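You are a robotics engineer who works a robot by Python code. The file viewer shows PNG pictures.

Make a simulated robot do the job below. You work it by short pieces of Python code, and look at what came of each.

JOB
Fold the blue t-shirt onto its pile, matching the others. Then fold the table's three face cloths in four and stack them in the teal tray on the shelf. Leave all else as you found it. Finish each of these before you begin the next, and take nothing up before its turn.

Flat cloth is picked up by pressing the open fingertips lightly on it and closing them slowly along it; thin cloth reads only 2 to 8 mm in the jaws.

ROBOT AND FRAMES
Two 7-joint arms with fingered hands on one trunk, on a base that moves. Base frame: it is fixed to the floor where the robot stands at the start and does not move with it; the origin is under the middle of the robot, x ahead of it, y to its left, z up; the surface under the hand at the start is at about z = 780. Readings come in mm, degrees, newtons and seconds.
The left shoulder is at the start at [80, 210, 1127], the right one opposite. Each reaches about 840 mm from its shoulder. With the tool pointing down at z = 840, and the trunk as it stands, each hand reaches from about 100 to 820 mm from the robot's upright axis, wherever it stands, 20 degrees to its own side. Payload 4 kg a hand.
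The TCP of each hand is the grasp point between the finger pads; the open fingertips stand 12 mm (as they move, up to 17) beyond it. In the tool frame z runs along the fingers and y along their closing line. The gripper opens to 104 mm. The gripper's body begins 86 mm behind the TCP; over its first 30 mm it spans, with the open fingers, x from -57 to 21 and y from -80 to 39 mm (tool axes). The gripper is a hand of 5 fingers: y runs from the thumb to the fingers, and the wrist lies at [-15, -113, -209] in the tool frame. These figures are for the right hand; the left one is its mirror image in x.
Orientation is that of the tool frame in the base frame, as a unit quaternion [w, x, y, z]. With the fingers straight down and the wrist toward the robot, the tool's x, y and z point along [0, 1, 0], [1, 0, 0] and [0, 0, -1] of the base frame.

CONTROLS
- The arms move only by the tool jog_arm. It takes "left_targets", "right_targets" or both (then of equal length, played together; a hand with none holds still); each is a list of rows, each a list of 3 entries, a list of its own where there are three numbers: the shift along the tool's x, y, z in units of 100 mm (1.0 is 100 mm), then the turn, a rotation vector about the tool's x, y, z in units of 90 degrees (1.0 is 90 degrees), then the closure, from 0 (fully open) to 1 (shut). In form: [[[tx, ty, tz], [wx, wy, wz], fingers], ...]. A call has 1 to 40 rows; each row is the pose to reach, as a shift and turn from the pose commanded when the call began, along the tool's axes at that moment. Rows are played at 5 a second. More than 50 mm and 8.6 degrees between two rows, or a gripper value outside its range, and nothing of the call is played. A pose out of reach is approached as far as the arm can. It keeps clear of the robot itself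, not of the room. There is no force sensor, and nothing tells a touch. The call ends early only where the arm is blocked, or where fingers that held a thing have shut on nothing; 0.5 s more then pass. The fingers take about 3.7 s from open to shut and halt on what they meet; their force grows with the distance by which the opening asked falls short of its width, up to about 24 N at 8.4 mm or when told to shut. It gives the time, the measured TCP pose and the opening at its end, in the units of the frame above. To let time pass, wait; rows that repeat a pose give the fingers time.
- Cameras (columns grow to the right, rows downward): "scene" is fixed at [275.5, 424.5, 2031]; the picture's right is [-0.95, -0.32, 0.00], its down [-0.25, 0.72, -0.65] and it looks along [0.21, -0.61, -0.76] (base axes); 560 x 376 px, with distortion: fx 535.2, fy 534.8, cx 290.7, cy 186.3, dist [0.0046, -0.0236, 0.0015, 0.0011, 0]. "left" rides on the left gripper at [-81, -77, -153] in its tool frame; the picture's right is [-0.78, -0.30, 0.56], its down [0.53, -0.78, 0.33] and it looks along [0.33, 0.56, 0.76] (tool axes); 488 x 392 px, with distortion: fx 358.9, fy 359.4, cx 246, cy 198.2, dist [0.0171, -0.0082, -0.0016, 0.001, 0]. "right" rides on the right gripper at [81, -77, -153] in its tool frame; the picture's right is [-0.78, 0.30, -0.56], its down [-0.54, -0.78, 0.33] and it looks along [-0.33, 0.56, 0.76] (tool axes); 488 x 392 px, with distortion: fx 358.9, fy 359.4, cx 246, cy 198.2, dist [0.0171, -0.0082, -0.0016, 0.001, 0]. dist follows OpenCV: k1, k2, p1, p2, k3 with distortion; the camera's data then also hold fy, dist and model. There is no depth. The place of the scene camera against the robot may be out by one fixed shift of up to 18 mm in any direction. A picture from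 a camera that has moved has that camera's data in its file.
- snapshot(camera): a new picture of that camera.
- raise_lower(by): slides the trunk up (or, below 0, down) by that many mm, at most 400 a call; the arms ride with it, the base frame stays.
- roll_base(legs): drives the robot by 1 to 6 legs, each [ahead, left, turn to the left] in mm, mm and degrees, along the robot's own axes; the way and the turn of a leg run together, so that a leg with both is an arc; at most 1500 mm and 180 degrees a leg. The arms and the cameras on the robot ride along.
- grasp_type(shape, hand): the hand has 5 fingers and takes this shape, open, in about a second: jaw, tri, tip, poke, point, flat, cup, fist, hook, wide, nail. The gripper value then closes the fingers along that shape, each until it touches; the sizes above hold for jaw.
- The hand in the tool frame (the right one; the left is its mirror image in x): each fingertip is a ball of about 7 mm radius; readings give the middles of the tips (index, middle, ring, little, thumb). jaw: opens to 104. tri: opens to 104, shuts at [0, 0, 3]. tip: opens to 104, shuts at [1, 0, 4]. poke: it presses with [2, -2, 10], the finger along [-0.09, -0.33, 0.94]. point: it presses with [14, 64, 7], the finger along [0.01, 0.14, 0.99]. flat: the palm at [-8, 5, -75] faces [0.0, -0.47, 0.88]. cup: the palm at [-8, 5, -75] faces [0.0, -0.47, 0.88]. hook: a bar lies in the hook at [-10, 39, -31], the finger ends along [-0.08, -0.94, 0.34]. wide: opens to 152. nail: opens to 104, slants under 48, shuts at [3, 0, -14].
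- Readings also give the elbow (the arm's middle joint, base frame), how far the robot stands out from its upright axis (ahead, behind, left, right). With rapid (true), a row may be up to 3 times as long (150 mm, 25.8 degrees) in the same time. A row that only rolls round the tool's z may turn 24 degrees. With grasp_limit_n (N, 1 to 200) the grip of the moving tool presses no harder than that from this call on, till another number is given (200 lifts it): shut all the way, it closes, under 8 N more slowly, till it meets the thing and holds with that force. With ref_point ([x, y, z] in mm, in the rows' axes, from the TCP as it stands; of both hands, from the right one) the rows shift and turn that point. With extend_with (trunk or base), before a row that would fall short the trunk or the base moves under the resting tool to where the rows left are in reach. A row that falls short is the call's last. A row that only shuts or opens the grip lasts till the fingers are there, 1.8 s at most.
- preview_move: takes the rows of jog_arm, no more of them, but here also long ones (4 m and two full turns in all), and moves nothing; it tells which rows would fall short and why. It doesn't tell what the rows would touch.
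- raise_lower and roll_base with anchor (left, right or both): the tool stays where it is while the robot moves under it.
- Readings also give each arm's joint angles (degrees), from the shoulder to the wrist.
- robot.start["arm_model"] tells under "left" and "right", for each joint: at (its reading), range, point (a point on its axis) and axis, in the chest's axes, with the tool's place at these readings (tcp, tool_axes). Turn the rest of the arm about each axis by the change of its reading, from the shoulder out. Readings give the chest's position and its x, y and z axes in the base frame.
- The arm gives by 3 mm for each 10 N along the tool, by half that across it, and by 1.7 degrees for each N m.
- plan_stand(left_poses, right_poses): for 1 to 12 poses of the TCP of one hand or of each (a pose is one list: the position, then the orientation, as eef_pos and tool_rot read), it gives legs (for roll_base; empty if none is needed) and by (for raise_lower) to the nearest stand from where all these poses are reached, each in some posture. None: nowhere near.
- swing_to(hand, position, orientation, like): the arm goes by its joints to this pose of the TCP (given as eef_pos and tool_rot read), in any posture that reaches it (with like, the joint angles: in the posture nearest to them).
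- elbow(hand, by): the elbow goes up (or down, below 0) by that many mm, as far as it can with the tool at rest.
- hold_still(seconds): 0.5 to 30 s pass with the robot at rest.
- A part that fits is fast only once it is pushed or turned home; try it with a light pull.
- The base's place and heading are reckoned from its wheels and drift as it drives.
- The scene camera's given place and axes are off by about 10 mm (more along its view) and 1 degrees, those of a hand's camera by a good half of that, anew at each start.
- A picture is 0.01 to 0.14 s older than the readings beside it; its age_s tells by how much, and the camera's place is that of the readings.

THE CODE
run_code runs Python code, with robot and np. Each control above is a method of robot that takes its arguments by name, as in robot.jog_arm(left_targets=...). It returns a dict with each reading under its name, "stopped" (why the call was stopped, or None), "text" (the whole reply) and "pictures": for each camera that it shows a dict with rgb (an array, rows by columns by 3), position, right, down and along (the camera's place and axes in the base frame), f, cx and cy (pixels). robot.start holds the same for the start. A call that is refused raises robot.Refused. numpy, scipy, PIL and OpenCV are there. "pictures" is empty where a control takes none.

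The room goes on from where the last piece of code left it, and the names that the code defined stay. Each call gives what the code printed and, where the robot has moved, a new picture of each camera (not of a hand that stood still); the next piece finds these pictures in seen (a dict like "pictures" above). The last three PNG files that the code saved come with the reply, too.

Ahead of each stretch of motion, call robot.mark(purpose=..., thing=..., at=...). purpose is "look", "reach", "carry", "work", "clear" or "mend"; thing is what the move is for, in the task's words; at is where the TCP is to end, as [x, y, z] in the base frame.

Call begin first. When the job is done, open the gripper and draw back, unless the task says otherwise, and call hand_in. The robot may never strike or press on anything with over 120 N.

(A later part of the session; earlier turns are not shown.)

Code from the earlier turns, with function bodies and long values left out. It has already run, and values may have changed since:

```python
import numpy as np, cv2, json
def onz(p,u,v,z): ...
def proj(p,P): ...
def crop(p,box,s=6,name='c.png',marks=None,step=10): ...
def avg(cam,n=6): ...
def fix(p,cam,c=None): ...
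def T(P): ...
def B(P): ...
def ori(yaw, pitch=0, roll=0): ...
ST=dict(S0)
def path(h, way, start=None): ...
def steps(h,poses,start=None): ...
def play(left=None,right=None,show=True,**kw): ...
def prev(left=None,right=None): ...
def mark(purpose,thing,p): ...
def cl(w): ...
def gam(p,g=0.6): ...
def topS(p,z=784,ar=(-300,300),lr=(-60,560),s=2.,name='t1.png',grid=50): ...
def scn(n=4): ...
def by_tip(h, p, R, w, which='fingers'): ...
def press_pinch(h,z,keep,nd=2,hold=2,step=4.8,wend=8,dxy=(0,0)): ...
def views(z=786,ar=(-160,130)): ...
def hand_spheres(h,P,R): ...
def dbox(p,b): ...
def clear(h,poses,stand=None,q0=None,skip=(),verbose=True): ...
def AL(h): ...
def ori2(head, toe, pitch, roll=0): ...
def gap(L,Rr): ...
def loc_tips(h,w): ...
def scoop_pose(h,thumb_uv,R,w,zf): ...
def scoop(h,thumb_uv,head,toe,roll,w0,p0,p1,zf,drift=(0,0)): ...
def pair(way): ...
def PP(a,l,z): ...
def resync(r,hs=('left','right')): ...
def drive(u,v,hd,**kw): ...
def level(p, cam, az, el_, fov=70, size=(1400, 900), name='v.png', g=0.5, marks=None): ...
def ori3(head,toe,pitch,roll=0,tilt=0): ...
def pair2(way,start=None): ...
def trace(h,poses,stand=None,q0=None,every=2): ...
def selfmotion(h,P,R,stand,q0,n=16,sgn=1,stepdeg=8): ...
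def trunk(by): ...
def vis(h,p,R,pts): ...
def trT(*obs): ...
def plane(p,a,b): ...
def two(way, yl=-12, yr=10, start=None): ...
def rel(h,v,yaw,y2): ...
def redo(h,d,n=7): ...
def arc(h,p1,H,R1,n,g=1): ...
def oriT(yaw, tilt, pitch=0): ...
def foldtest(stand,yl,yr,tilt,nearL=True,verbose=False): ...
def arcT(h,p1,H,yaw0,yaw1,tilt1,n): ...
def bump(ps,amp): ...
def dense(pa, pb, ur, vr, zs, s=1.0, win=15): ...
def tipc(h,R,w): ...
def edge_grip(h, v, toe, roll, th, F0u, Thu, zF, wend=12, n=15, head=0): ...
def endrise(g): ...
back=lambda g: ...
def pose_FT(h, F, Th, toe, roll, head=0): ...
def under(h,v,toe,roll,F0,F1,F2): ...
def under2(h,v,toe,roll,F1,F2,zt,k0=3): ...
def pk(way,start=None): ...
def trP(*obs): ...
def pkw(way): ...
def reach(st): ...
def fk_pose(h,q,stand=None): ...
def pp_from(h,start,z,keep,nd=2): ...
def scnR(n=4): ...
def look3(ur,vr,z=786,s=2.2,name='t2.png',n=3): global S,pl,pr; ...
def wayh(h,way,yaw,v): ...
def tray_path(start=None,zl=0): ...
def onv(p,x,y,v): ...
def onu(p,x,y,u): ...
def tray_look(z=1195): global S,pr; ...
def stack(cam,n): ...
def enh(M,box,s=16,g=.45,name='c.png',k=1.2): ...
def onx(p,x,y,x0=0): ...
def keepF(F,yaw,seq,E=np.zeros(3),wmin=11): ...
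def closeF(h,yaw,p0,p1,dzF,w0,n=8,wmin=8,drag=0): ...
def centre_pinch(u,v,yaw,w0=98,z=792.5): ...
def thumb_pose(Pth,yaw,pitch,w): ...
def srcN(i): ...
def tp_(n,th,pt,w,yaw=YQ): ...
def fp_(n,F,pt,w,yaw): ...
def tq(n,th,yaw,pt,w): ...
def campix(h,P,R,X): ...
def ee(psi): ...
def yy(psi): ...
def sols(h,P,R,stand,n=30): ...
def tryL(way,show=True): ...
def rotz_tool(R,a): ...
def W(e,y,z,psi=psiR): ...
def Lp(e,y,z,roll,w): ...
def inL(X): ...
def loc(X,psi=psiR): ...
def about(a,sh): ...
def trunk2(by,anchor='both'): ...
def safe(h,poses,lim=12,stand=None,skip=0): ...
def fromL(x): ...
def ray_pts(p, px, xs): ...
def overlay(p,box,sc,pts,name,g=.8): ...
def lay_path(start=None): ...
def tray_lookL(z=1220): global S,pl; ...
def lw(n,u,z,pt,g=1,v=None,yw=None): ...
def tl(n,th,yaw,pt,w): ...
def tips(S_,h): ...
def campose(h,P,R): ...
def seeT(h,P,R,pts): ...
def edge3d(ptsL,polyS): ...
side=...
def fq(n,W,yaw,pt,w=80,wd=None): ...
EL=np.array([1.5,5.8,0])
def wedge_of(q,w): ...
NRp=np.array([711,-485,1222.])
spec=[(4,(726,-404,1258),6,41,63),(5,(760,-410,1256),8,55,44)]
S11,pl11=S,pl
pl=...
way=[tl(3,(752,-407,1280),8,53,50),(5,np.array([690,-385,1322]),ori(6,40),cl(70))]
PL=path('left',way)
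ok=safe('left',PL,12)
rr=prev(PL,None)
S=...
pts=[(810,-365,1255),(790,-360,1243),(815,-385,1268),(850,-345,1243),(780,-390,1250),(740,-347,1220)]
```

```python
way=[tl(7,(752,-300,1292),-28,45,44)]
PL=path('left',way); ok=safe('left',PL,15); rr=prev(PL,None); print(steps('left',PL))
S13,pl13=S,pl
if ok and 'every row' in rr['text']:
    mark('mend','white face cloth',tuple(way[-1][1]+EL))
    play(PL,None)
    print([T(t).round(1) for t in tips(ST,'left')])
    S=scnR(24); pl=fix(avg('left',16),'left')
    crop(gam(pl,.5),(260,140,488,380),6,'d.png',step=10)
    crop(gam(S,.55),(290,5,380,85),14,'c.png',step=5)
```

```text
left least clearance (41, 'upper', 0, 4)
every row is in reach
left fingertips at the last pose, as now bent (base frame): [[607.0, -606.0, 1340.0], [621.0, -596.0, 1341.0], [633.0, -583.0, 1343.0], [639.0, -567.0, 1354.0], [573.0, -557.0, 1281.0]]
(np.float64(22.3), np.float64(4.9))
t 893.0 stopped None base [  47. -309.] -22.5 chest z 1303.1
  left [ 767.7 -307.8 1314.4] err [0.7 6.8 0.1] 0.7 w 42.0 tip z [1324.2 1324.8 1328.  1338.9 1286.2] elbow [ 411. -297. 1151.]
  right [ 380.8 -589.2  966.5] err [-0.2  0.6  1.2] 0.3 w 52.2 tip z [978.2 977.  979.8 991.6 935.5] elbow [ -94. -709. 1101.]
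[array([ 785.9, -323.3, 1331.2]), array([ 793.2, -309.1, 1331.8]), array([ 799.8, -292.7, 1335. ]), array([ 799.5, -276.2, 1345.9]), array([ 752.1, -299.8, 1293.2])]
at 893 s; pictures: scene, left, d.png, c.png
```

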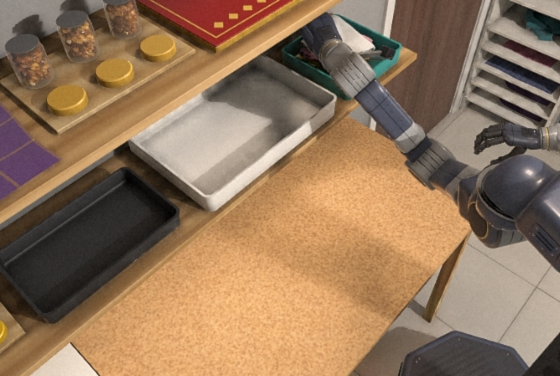

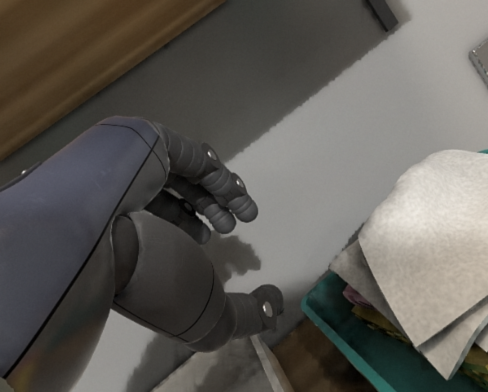

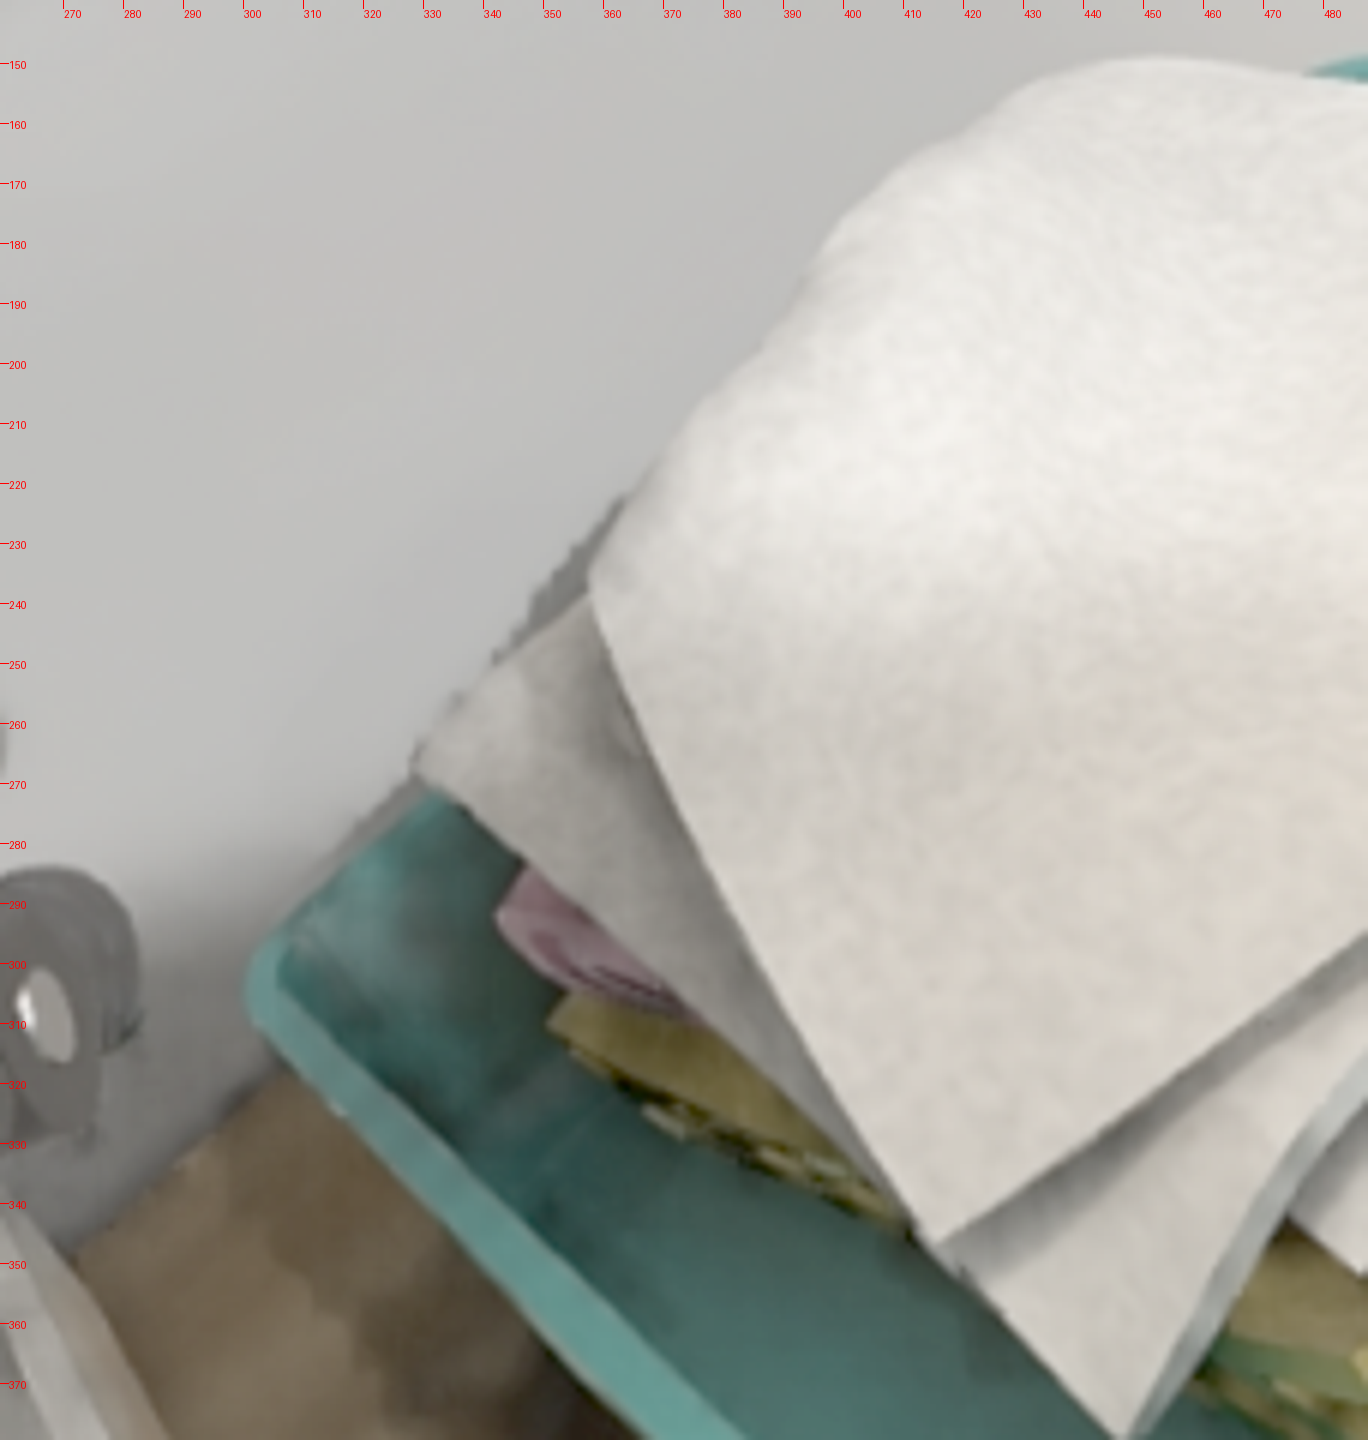

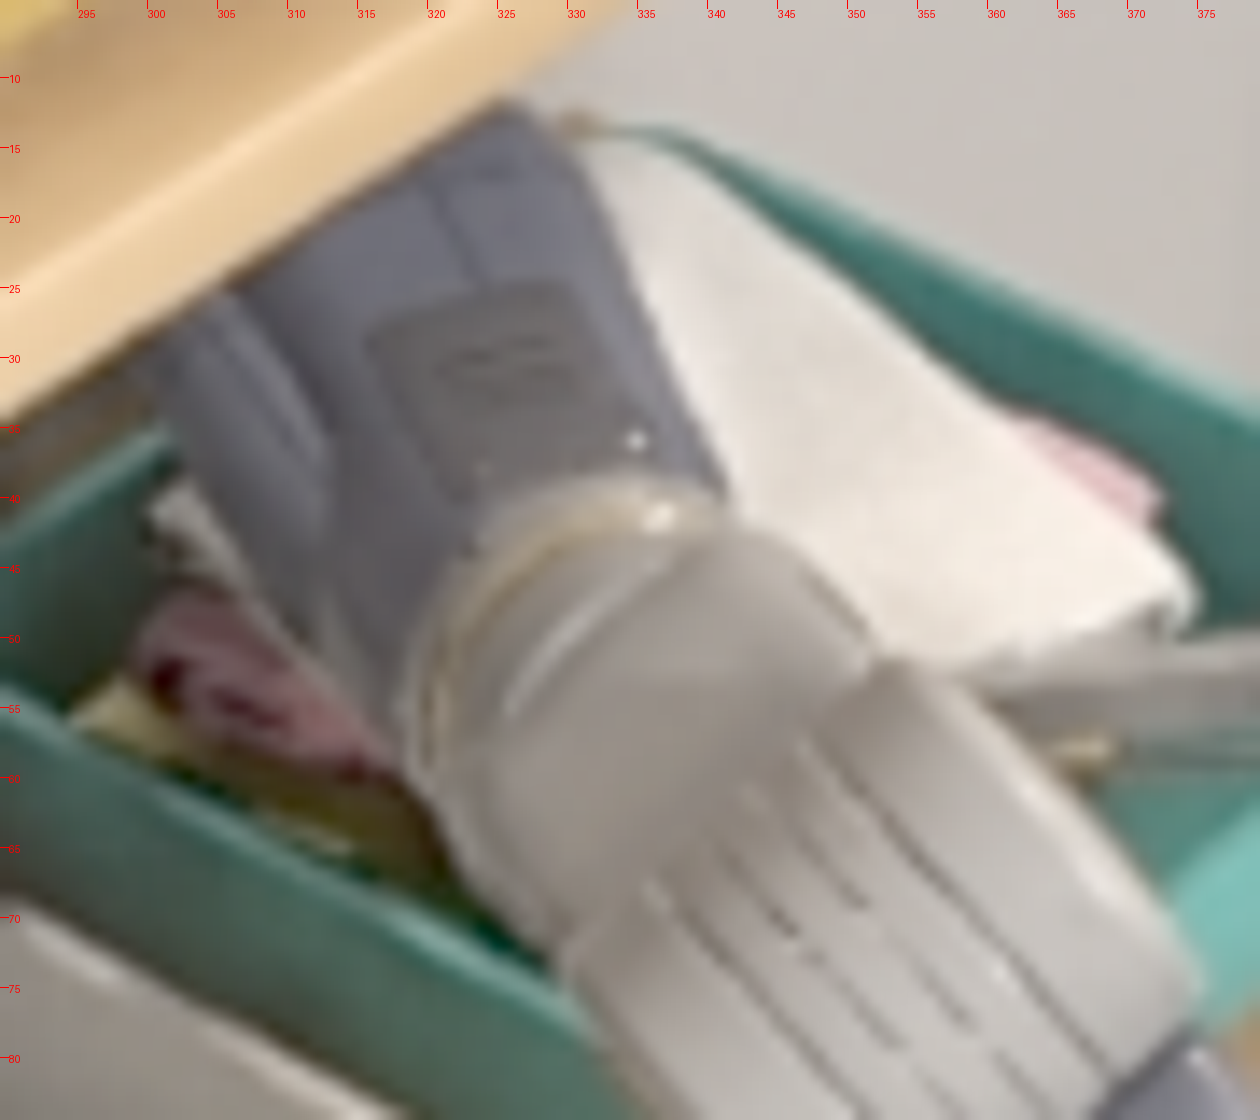

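```python
print('third fold',trT((S13,320,36),(pl,357,236)),'botFL',trT((S13,299.5,42),(pl,328,267)),'P1',trT((S13,329,65),(pl,415,346),(pl13,307,322)),'P2',trT((S13,332,72.5),(pl,447,379)))
Ssave=S; S=S13
print('ply1 left edge'); edge3d([(362,252),(370,270),(380,290),(395,315),(405,331)],[(329,65),(326,53),(323,44),(320,36)])
print('ply3 left edge'); edge3d([(340,277),(355,291),(372,306),(390,323),(405,338)],[(301,42),(306,47),(312,53),(318,59),(324,66),(329,70)])
S=Ssave
for n,p in (('crease end',(314.3,42)),('crease top',(318,39.8)),('mid',(322,41.5)),('ply2 edge a',(315.5,46)),('ply2 edge b',(321,53)),('ply2 edge c',(326,62))):
    print(n,[(T(onz(S13,*p,z)).round(0).tolist(),proj(pl,onz(S13,*p,z))[0].round(0).tolist()) for z in (1230,1240,1250,1260)])
crop(gam(S13,.45),(305,25,340,70),28,'c.png',step=5)
```

```text
third fold (array([ 804. , -374.5, 1268.4]), array([0.9, 0.9])) botFL (array([ 853.1, -354.5, 1241. ]), array([0.7, 0.7])) P1 (array([ 746.9, -344.7, 1227. ]), array([1.3, 1.2, 1. ])) P2 (array([ 739.4, -347.2, 1207.1]), array([0.3, 0.3]))
ply1 left edge
(362, 252) (array([ 789.1, -365.7, 1264. ]), array([0.1, 0.1]))
(370, 270) (array([ 778.3, -359.8, 1257.4]), array([0., 0.]))
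(380, 290) (array([ 768. , -354.6, 1249.8]), array([0., 0.]))
(395, 315) (array([ 759. , -350.5, 1238.4]), array([0., 0.]))
(405, 331) (array([ 753.7, -348.3, 1231.1]), array([0.1, 0.1]))
ply3 left edge
(340, 277) (array([ 835.8, -354.3, 1237.3]), array([0.1, 0.1]))
(355, 291) (array([ 817.7, -353.3, 1231. ]), array([0.1, 0.1]))
(372, 306) (array([ 800.7, -352.7, 1224.5]), array([0., 0.]))
(390, 323) (array([ 784.3, -351.7, 1218.3]), array([0., 0.]))
(405, 338) (array([ 772.5, -350.7, 1213. ]), array([0.1, 0.1]))
crease end [([834.0, -390.0, 1230.0], [381.0, 255.0]), ([825.0, -379.0, 1240.0], [369.0, 256.0]), ([816.0, -368.0, 1250.0], [356.0, 258.0]), ([807.0, -357.0, 1260.0], [343.0, 260.0])]
crease top [([834.0, -404.0, 1230.0], [394.0, 244.0]), ([824.0, -392.0, 1240.0], [383.0, 245.0]), ([815.0, -381.0, 1250.0], [371.0, 246.0]), ([806.0, -370.0, 1260.0], [357.0, 248.0])]
mid [([821.0, -405.0, 1230.0], [405.0, 246.0]), ([812.0, -394.0, 1240.0], [394.0, 247.0]), ([803.0, -382.0, 1250.0], [381.0, 248.0]), ([794.0, -371.0, 1260.0], [368.0, 250.0])]
ply2 edge a [([821.0, -379.0, 1230.0], [380.0, 268.0]), ([812.0, -368.0, 1240.0], [367.0, 270.0]), ([803.0, -357.0, 1250.0], [354.0, 272.0]), ([794.0, -346.0, 1260.0], [339.0, 275.0])]
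ply2 edge b [([792.0, -366.0, 1230.0], [389.0, 291.0]), ([783.0, -355.0, 1240.0], [376.0, 294.0]), ([774.0, -344.0, 1250.0], [361.0, 298.0]), ([766.0, -334.0, 1260.0], [344.0, 302.0])]
ply2 edge c [([759.0, -346.0, 1230.0], [397.0, 332.0]), ([751.0, -335.0, 1240.0], [382.0, 337.0]), ([743.0, -325.0, 1250.0], [364.0, 343.0]), ([734.0, -314.0, 1260.0], [344.0, 350.0])]
at 893 s; pictures: c.png
```

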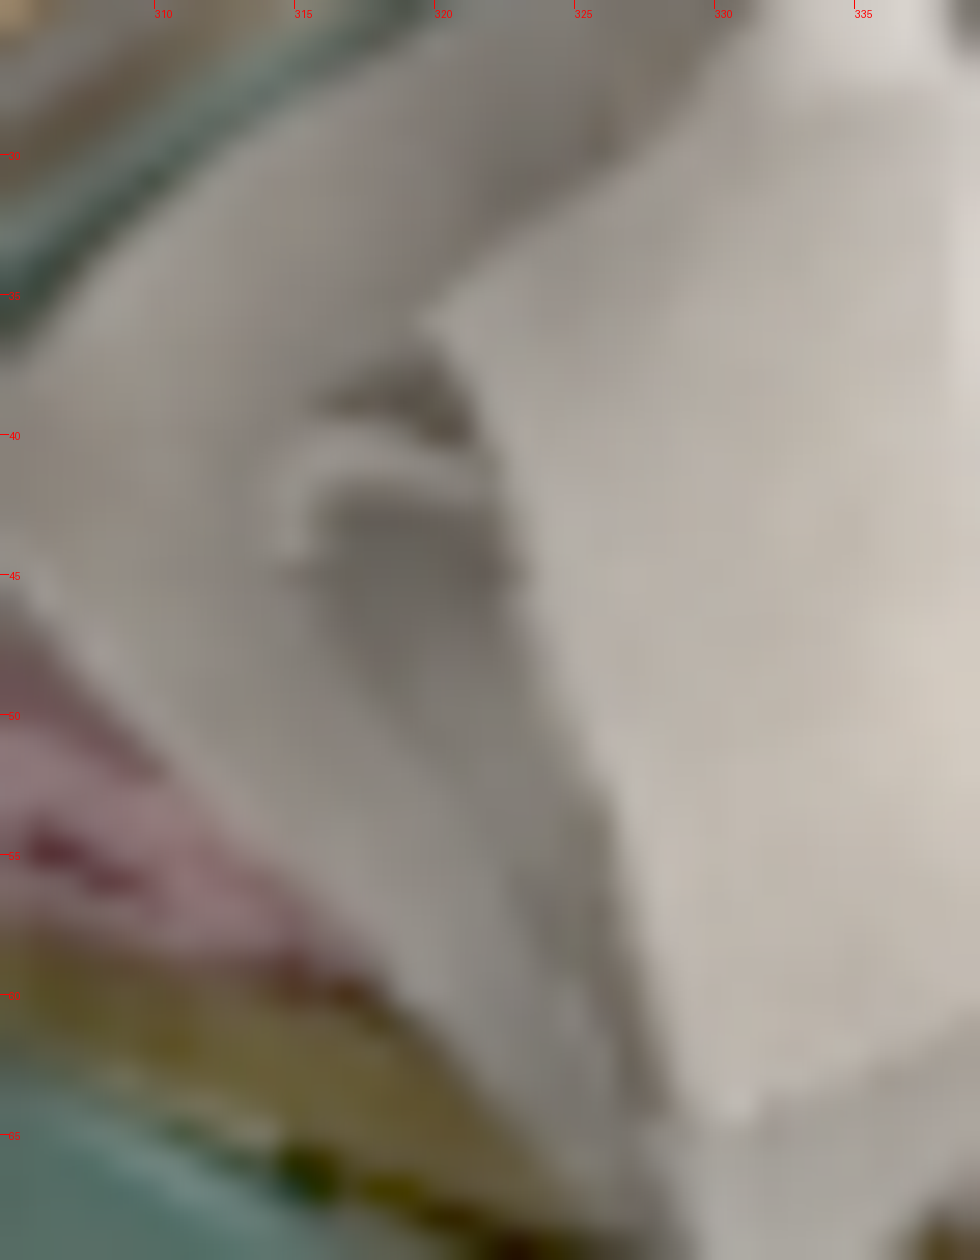

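```python
EL=np.array([1.5,6.,0])
way=[tl(5,(770,-375,1296),-8,34,36),tl(4,(792,-400,1284),2,28,30)]
PL=path('left',way); ok=safe('left',PL,15); rr=prev(PL,None); print(steps('left',PL))
for pt in (20,22,24):
    q=tl(1,(794,-400,1257),2,pt,28); clear('left',[(B(q[1]),q[2],q[3])])
if ok and 'every row' in rr['text']:
    mark('mend','white face cloth',tuple(way[-1][1]+EL))
    play(PL,None)
    print([T(t).round(1) for t in tips(ST,'left')])
    S=scnR(24); pl=fix(avg('left',16),'left')
    crop(gam(pl,.6),(170,130,488,392),4,'d.png',step=10)
    crop(gam(S,.55),(290,5,380,85),14,'c.png',step=5)
```

```text
left least clearance (-2, 'upper', 8, 9)
every row is in reach
left fingertips at the last pose, as now bent (base frame): [[619.0, -693.0, 1307.0], [626.0, -677.0, 1307.0], [631.0, -661.0, 1310.0], [632.0, -646.0, 1322.0], [575.0, -670.0, 1281.0]]
(np.float64(19.3), np.float64(4.6))
left ik err 0.0 {'upper': (-4, 0, 9)} q [-21.  79.  28.  55. -50. -72.  13.]
left ik err 0.0 {'upper': (2, 0, 9)} q [-22.  78.  29.  57. -51. -70.  13.]
left ik err 0.0 {'upper': (9, 0, 9)} q [-23.  76.  29.  60. -51. -68.  13.]
at 893 s; pictures: scene
```

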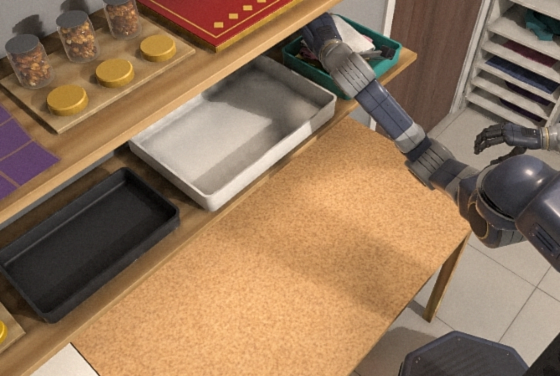

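```python
def tr(n,th,yaw,pt,rl,w):
    R_=ori(yaw,pt,rl); return (n,np.array(th,float)-T(R_@np.array([0,-(w/2+7),2.5]))-EL,R_,cl(w))
def ftips(q,w):
    loc=np.array([[-6,w/2+7,3.5],[11,w/2+7,4],[27.5,w/2+8,0],[42,w/2+9,-13],[0,-(w/2+7),2.5]])
    return [(q[1]+EL+T(q[2]@l)).round(0).tolist() for l in loc]
for yw,pt,rl in ((2,27,0),(2,20,25),(2,20,-25),(2,15,35),(2,15,-35),(2,10,42),(2,10,-42)):
    q=tr(1,(794,-400,1260),yw,pt,rl,28); print(yw,pt,rl,ftips(q,28),'wrist',hand_spheres('left',B(q[1]),q[2])[9][0].round(0)); clear('left',[(B(q[1]),q[2],q[3])]*3)
```

```text
2 27 0 [[832.0, -405.0, 1278.0], [832.0, -388.0, 1278.0], [830.0, -371.0, 1282.0], [825.0, -357.0, 1294.0], [794.0, -400.0, 1260.0]] wrist [ 614. -397. 1407.]
left ik err 0.0 {'upper': (17, 2, 9)} q [-25.  75.  30.  62. -53. -66.  12.]
2 20 25 [[834.0, -410.0, 1270.0], [834.0, -394.0, 1276.0], [833.0, -381.0, 1287.0], [829.0, -373.0, 1305.0], [794.0, -400.0, 1260.0]] wrist [ 636. -469. 1418.]
left ik err 0.1 {'upper': (2, 0, 9)} q [-21.  83.  19.  39. -63. -75.  12.]
2 20 -25 [[834.0, -398.0, 1275.0], [833.0, -383.0, 1267.0], [832.0, -367.0, 1264.0], [828.0, -348.0, 1269.0], [794.0, -400.0, 1260.0]] wrist [ 631. -327. 1405.]
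left ik err 0.0 {'upper': (15, 2, 9)} q [-22.  76.  41.  68. -36. -68.  15.]
2 15 35 [[835.0, -409.0, 1265.0], [835.0, -395.0, 1274.0], [834.0, -384.0, 1287.0], [832.0, -379.0, 1306.0], [794.0, -400.0, 1260.0]] wrist [ 652. -502. 1416.]
left ik err 0.2 {'upper': (4, 2, 9)} q [-18.  92.  14.  19. -66. -78.  16.]
2 15 -35 [[835.0, -398.0, 1272.0], [834.0, -384.0, 1261.0], [834.0, -368.0, 1255.0], [831.0, -349.0, 1258.0], [794.0, -400.0, 1260.0]] wrist [ 645. -295. 1399.]
left ik err 0.0 {'upper': (21, 2, 9)} q [-20.  77.  45.  68. -27. -71.  14.]
2 10 42 [[836.0, -407.0, 1261.0], [835.0, -394.0, 1272.0], [835.0, -385.0, 1286.0], [834.0, -383.0, 1305.0], [794.0, -400.0, 1260.0]] wrist [ 669. -528. 1413.]
left ik err 90.8 {'upper': (7, 0, 9), 'wall': (55, 2, 2)} q [-16. 103.   9.   6. -66. -80.  24.]
2 10 -42 [[836.0, -399.0, 1269.0], [835.0, -386.0, 1257.0], [835.0, -371.0, 1249.0], [833.0, -352.0, 1249.0], [794.0, -400.0, 1260.0]] wrist [ 660. -271. 1393.]
left ik err 0.0 {'upper': (17, 0, 10), 'wall': (58, 0, 2)} q [-17.  78.  48.  66. -20. -73.  14.]
at 893 s; pictures: none, as the robot has not moved
```

```python
way=[tl(5,(768,-378,1294),-8,38,36),tl(3,(788,-399,1280),2,35,30)]
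PL=path('left',way); ok=safe('left',PL,15); rr=prev(PL,None); print(steps('left',PL))
if ok and 'every row' in rr['text']:
    mark('mend','white face cloth',tuple(way[-1][1]+EL))
    play(PL,None)
    print([T(t).round(1) for t in tips(ST,'left')])
    S=scnR(24); pl=fix(avg('left',16),'left')
    crop(gam(pl,.6),(170,130,488,392),4,'d.png',step=10)
    crop(gam(S,.55),(290,5,380,85),14,'c.png',step=5)
```

```text
left least clearance (32, 'upper', 7, 9)
every row is in reach
left fingertips at the last pose, as now bent (base frame): [[613.0, -689.0, 1308.0], [620.0, -674.0, 1308.0], [625.0, -657.0, 1311.0], [624.0, -642.0, 1323.0], [572.0, -668.0, 1277.0]]
(np.float64(19.8), np.float64(4.2))
t 895.1 stopped None base [  47. -309.] -22.5 chest z 1302.8
  left [ 804.5 -398.4 1294.9] err [1.4 6.1 0.2] 0.5 w 30.4 tip z [1297.1 1297.2 1299.5 1310.6 1273.2] elbow [ 380. -357. 1187.]
  right [ 380.7 -589.7  966.4] err [-0.3  0.2  1.1] 0.3 w 52.2 tip z [978.1 976.9 979.7 991.5 935.4] elbow [ -94. -709. 1101.]
[array([ 825.2, -404.3, 1304.1]), array([ 823.8, -386.2, 1304.2]), array([ 821.8, -369.2, 1306.5]), array([ 816. , -354.8, 1317.6]), array([ 788. , -400. , 1280.2])]
at 895 s; pictures: scene, left, d.png, c.png
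```

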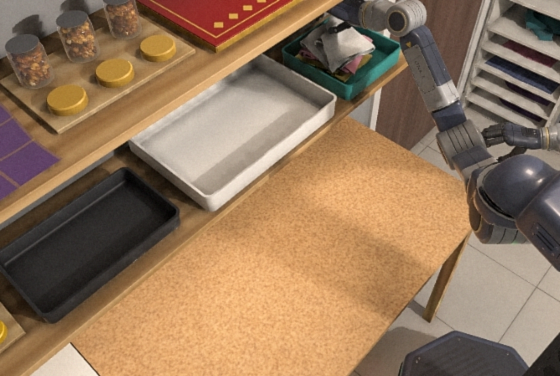

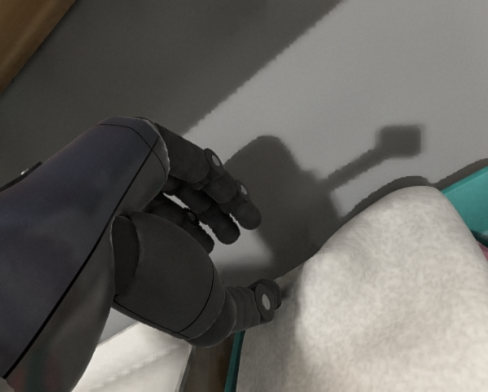

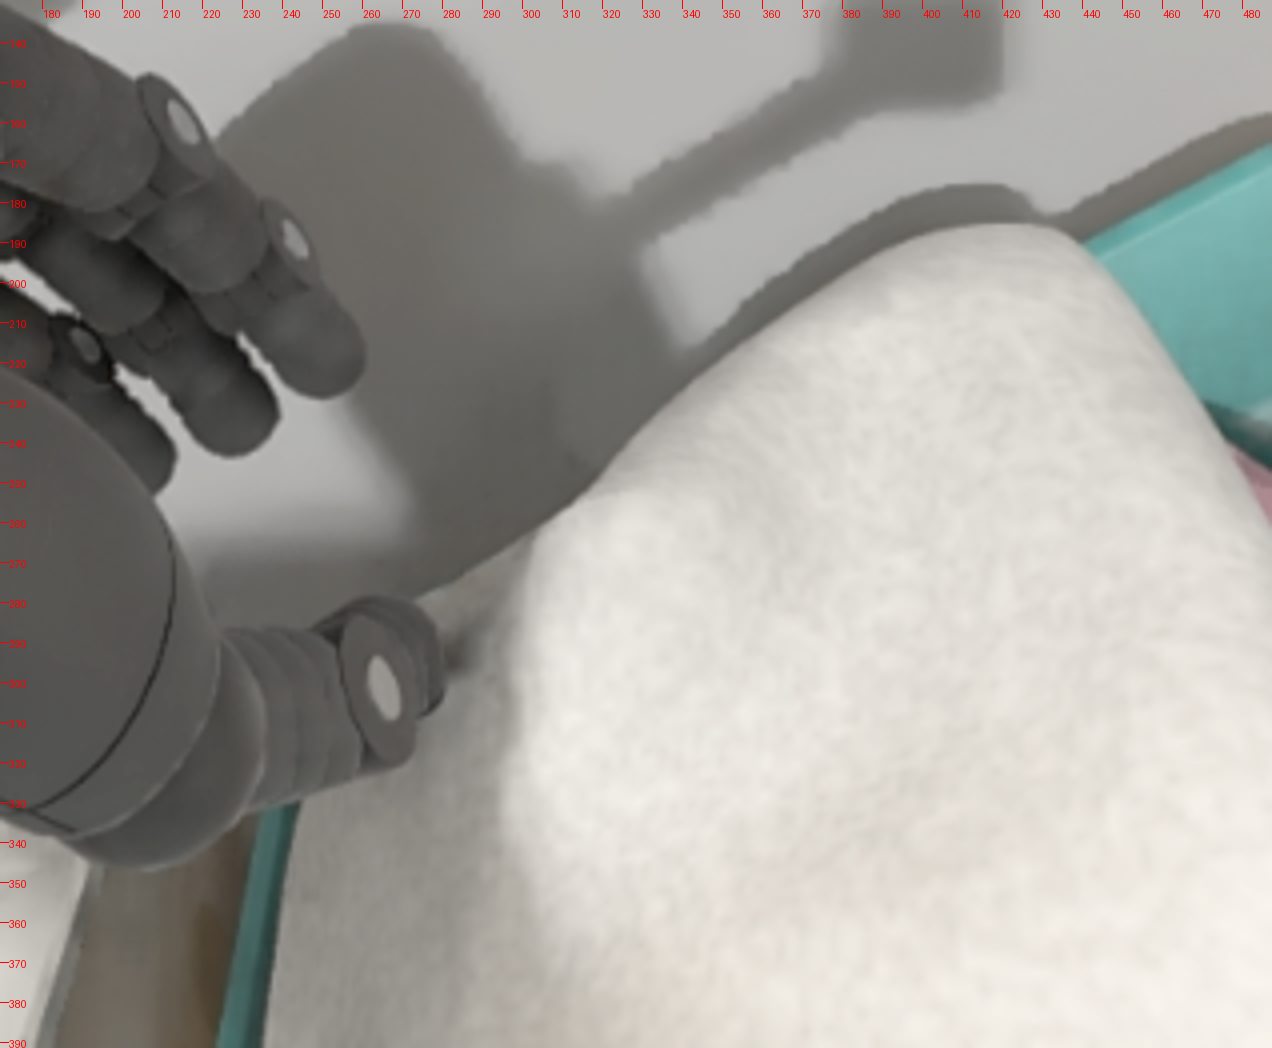

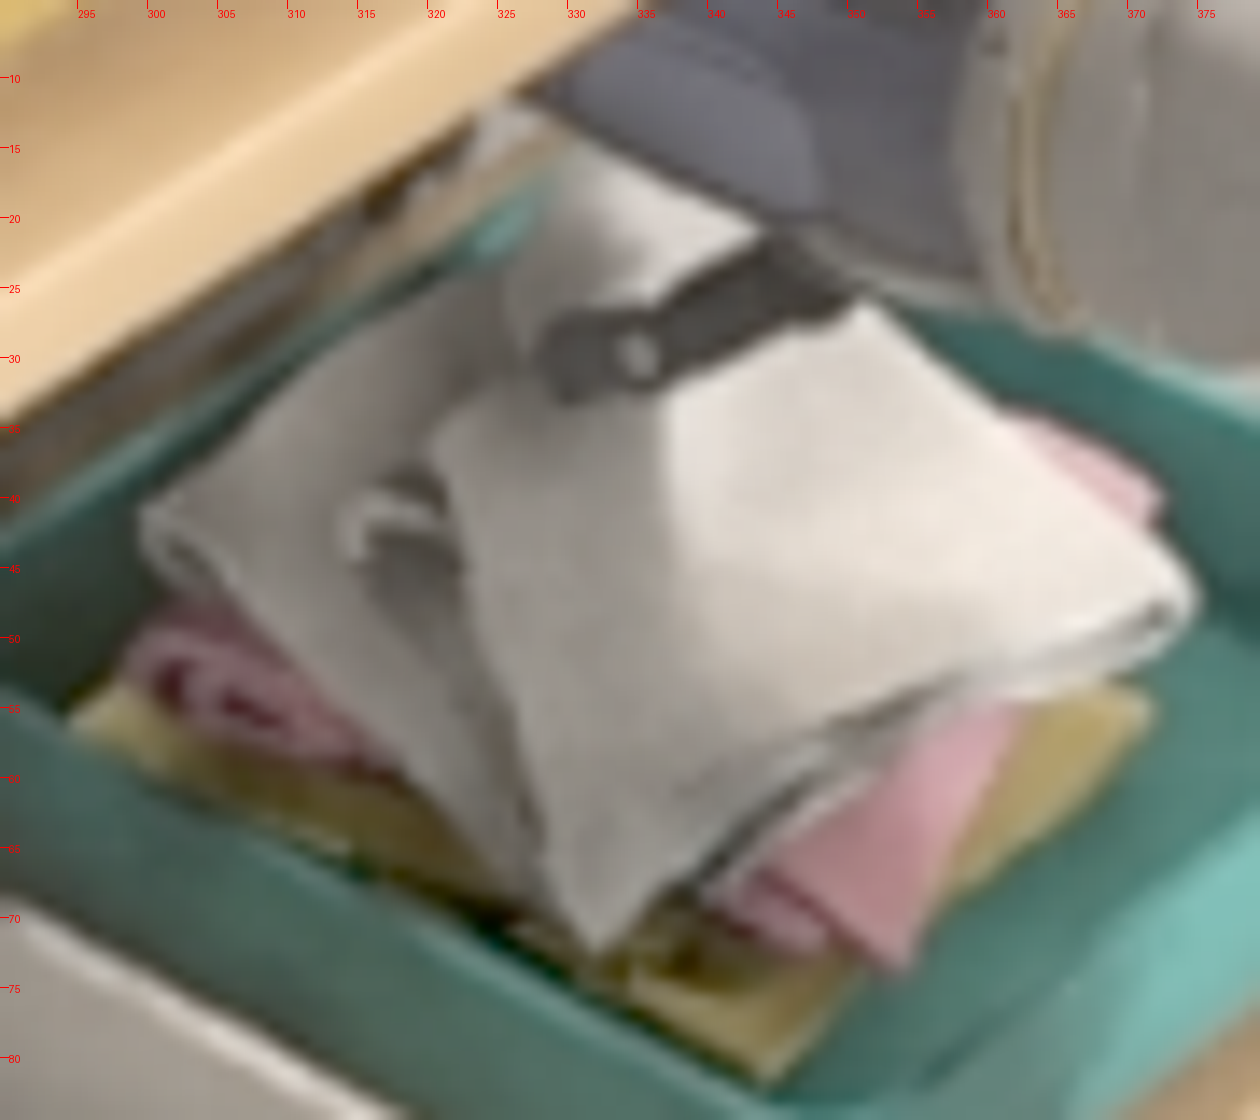

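```python
print([T(onz(pl,x,y,1271)).round(0).tolist() for x,y in ((272,279),(300,264),(318,248),(340,225),(380,194))])
way=[tl(5,(790,-400,1257),2,27,30)]
PL=path('left',way); ok=safe('left',PL,14); rr=prev(PL,None)
S14,pl14=S,pl
if ok and 'every row' in rr['text']:
    play(PL,None)
    print([T(t).round(1) for t in tips(ST,'left')])
    S=scnR(24); pl=fix(avg('left',16),'left')
    crop(gam(pl,.6),(170,130,488,392),4,'d.png',step=10)
    crop(gam(S,.55),(290,5,380,85),14,'c.png',step=5)
```

```text
[[811.0, -395.0, 1271.0], [811.0, -414.0, 1271.0], [817.0, -427.0, 1271.0], [827.0, -442.0, 1271.0], [835.0, -468.0, 1271.0]]
left least clearance (20, 'upper', 4, 9)
every row is in reach
left fingertips at the last pose, as now bent (base frame): [[613.0, -691.0, 1276.0], [619.0, -675.0, 1276.0], [623.0, -658.0, 1279.0], [624.0, -643.0, 1291.0], [578.0, -671.0, 1257.0]]
t 896.4 stopped None base [  47. -309.] -22.5 chest z 1302.8
  left [ 808.5 -399.2 1269.9] err [1.5 6.2 0.7] 0.6 w 30.6 tip z [1269.1 1269.3 1271.8 1283.5 1250.7] elbow [ 390. -356. 1203.]
  right [ 380.7 -589.6  966.4] err [-0.3  0.3  1.1] 0.3 w 52.2 tip z [978.1 976.9 979.7 991.5 935.4] elbow [ -94. -709. 1101.]
[array([ 830.3, -405. , 1276.1]), array([ 828.9, -387. , 1276.3]), array([ 827.2, -369.9, 1278.8]), array([ 823. , -355.4, 1290.5]), array([ 790.1, -400.9, 1257.7])]
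at 896 s; pictures: scene, left, d.png, c.png
```

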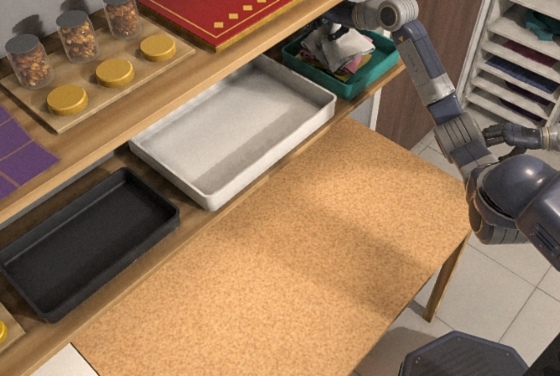

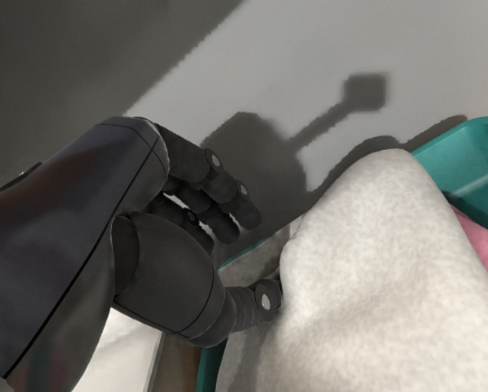

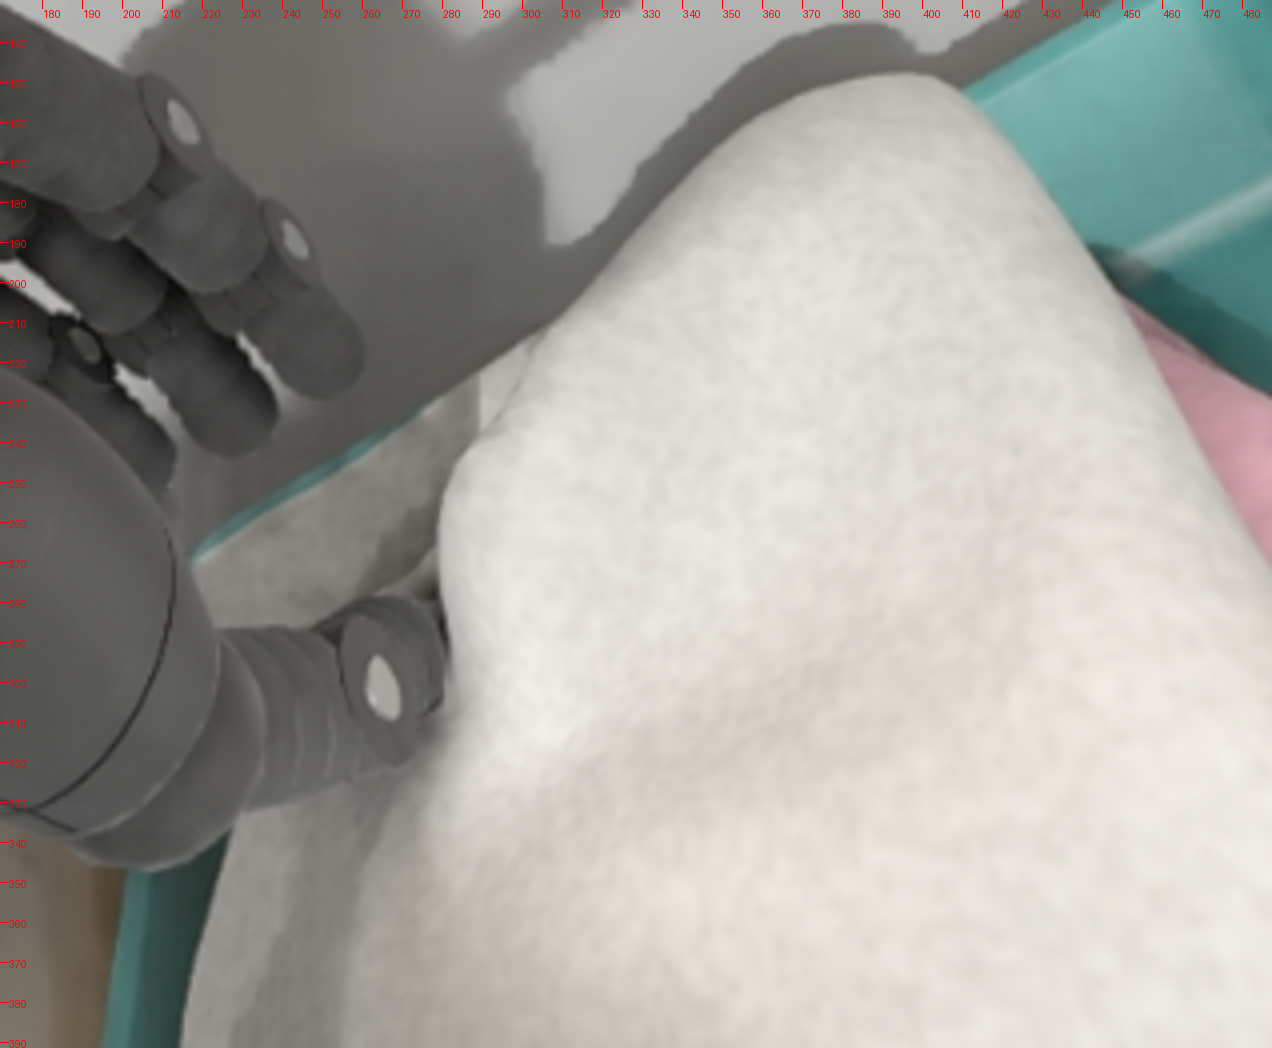

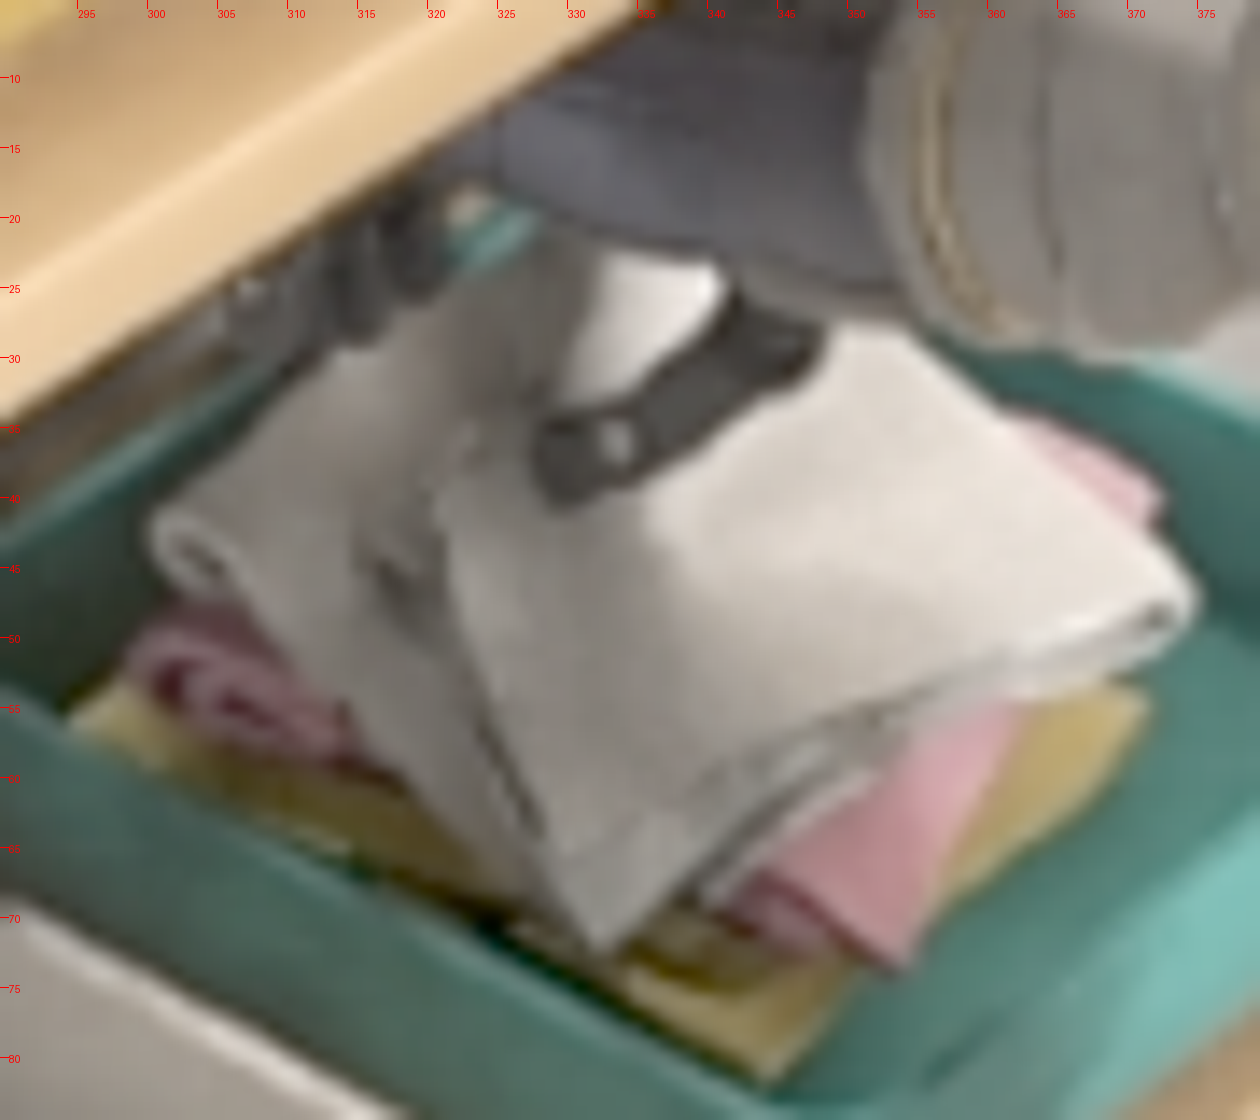

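```python
print([(z,T(onz(pl,273,271,z)).round(0).tolist()) for z in (1250,1255,1260)])
way=[tr(4,(785,-401,1267),2,22,-18,32),tr(4,(784,-401,1256),2,16,-30,34)]
PL=path('left',way); ok=safe('left',PL,14); rr=prev(PL,None); print(steps('left',PL)); print(ftips(way[-1],34))
S15,pl15=S,pl
if ok and 'every row' in rr['text']:
    play(PL,None)
    print([T(t).round(1) for t in tips(ST,'left')])
    S=scnR(24); pl=fix(avg('left',16),'left')
    crop(gam(pl,.6),(170,130,420,392),5,'d.png',step=10)
    crop(gam(S,.55),(290,5,380,85),14,'c.png',step=5)
```

```text
[(1250, [812.0, -400.0, 1250.0]), (1255, [806.0, -404.0, 1255.0]), (1260, [800.0, -407.0, 1260.0])]
left least clearance (6, 'upper', 3, 9)
every row is in reach
left fingertips at the last pose, as now bent (base frame): [[614.0, -685.0, 1269.0], [619.0, -671.0, 1260.0], [623.0, -656.0, 1254.0], [628.0, -637.0, 1258.0], [573.0, -671.0, 1256.0]]
(np.float64(4.7), np.float64(4.7))
[[830.0, -398.0, 1270.0], [830.0, -384.0, 1261.0], [829.0, -368.0, 1256.0], [826.0, -349.0, 1260.0], [784.0, -401.0, 1256.0]]
at 896 s; pictures: scene
```

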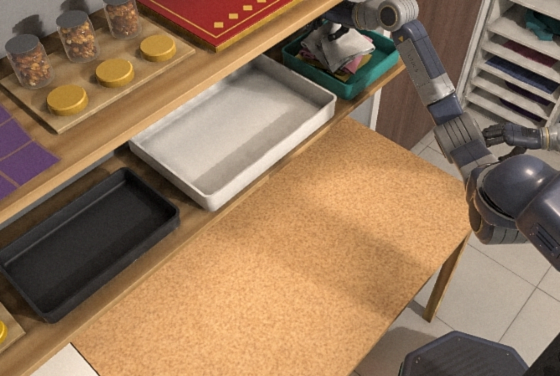

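```python
way=[tr(4,(785,-402,1267),2,26,-22,32),tr(4,(784,-404,1256),2,16,-30,34)]
PL=path('left',way); ok=safe('left',PL,14); rr=prev(PL,None); print(steps('left',PL)); print(ftips(way[-1],34))
if ok and 'every row' in rr['text']:
    play(PL,None)
    print([T(t).round(1) for t in tips(ST,'left')])
    S=scnR(24); pl=fix(avg('left',16),'left')
    crop(gam(pl,.6),(170,130,420,392),5,'d.png',step=10)
    crop(gam(S,.55),(290,5,380,85),14,'c.png',step=5)
```

```text
left least clearance (17, 'upper', 7, 9)
every row is in reach
left fingertips at the last pose, as now bent (base frame): [[612.0, -688.0, 1269.0], [617.0, -674.0, 1261.0], [622.0, -658.0, 1254.0], [627.0, -639.0, 1258.0], [572.0, -673.0, 1256.0]]
(np.float64(5.1), np.float64(5.5))
[[830.0, -401.0, 1270.0], [830.0, -387.0, 1261.0], [829.0, -371.0, 1256.0], [826.0, -352.0, 1260.0], [784.0, -404.0, 1256.0]]
t 898.5 stopped None base [  47. -309.] -22.5 chest z 1303.8
  left [ 807.  -398.2 1263.9] err [2.3 6.5 0.1] 0.6 w 34.0 tip z [1262.  1254.3 1247.8 1251.8 1248.1] elbow [ 398. -356. 1222.]
  right [ 380.9 -589.3  966.7] err [-0.1  0.6  1.4] 0.3 w 52.2 tip z [978.4 977.2 980.  991.8 935.7] elbow [ -94. -709. 1101.]
[array([ 831.2, -400.7, 1269. ]), array([ 830.7, -386.1, 1261.3]), array([ 829.2, -369.8, 1254.8]), array([ 826.5, -350.9, 1258.8]), array([ 785.1, -403.7, 1255.1])]
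at 899 s; pictures: scene, left, d.png, c.png
```

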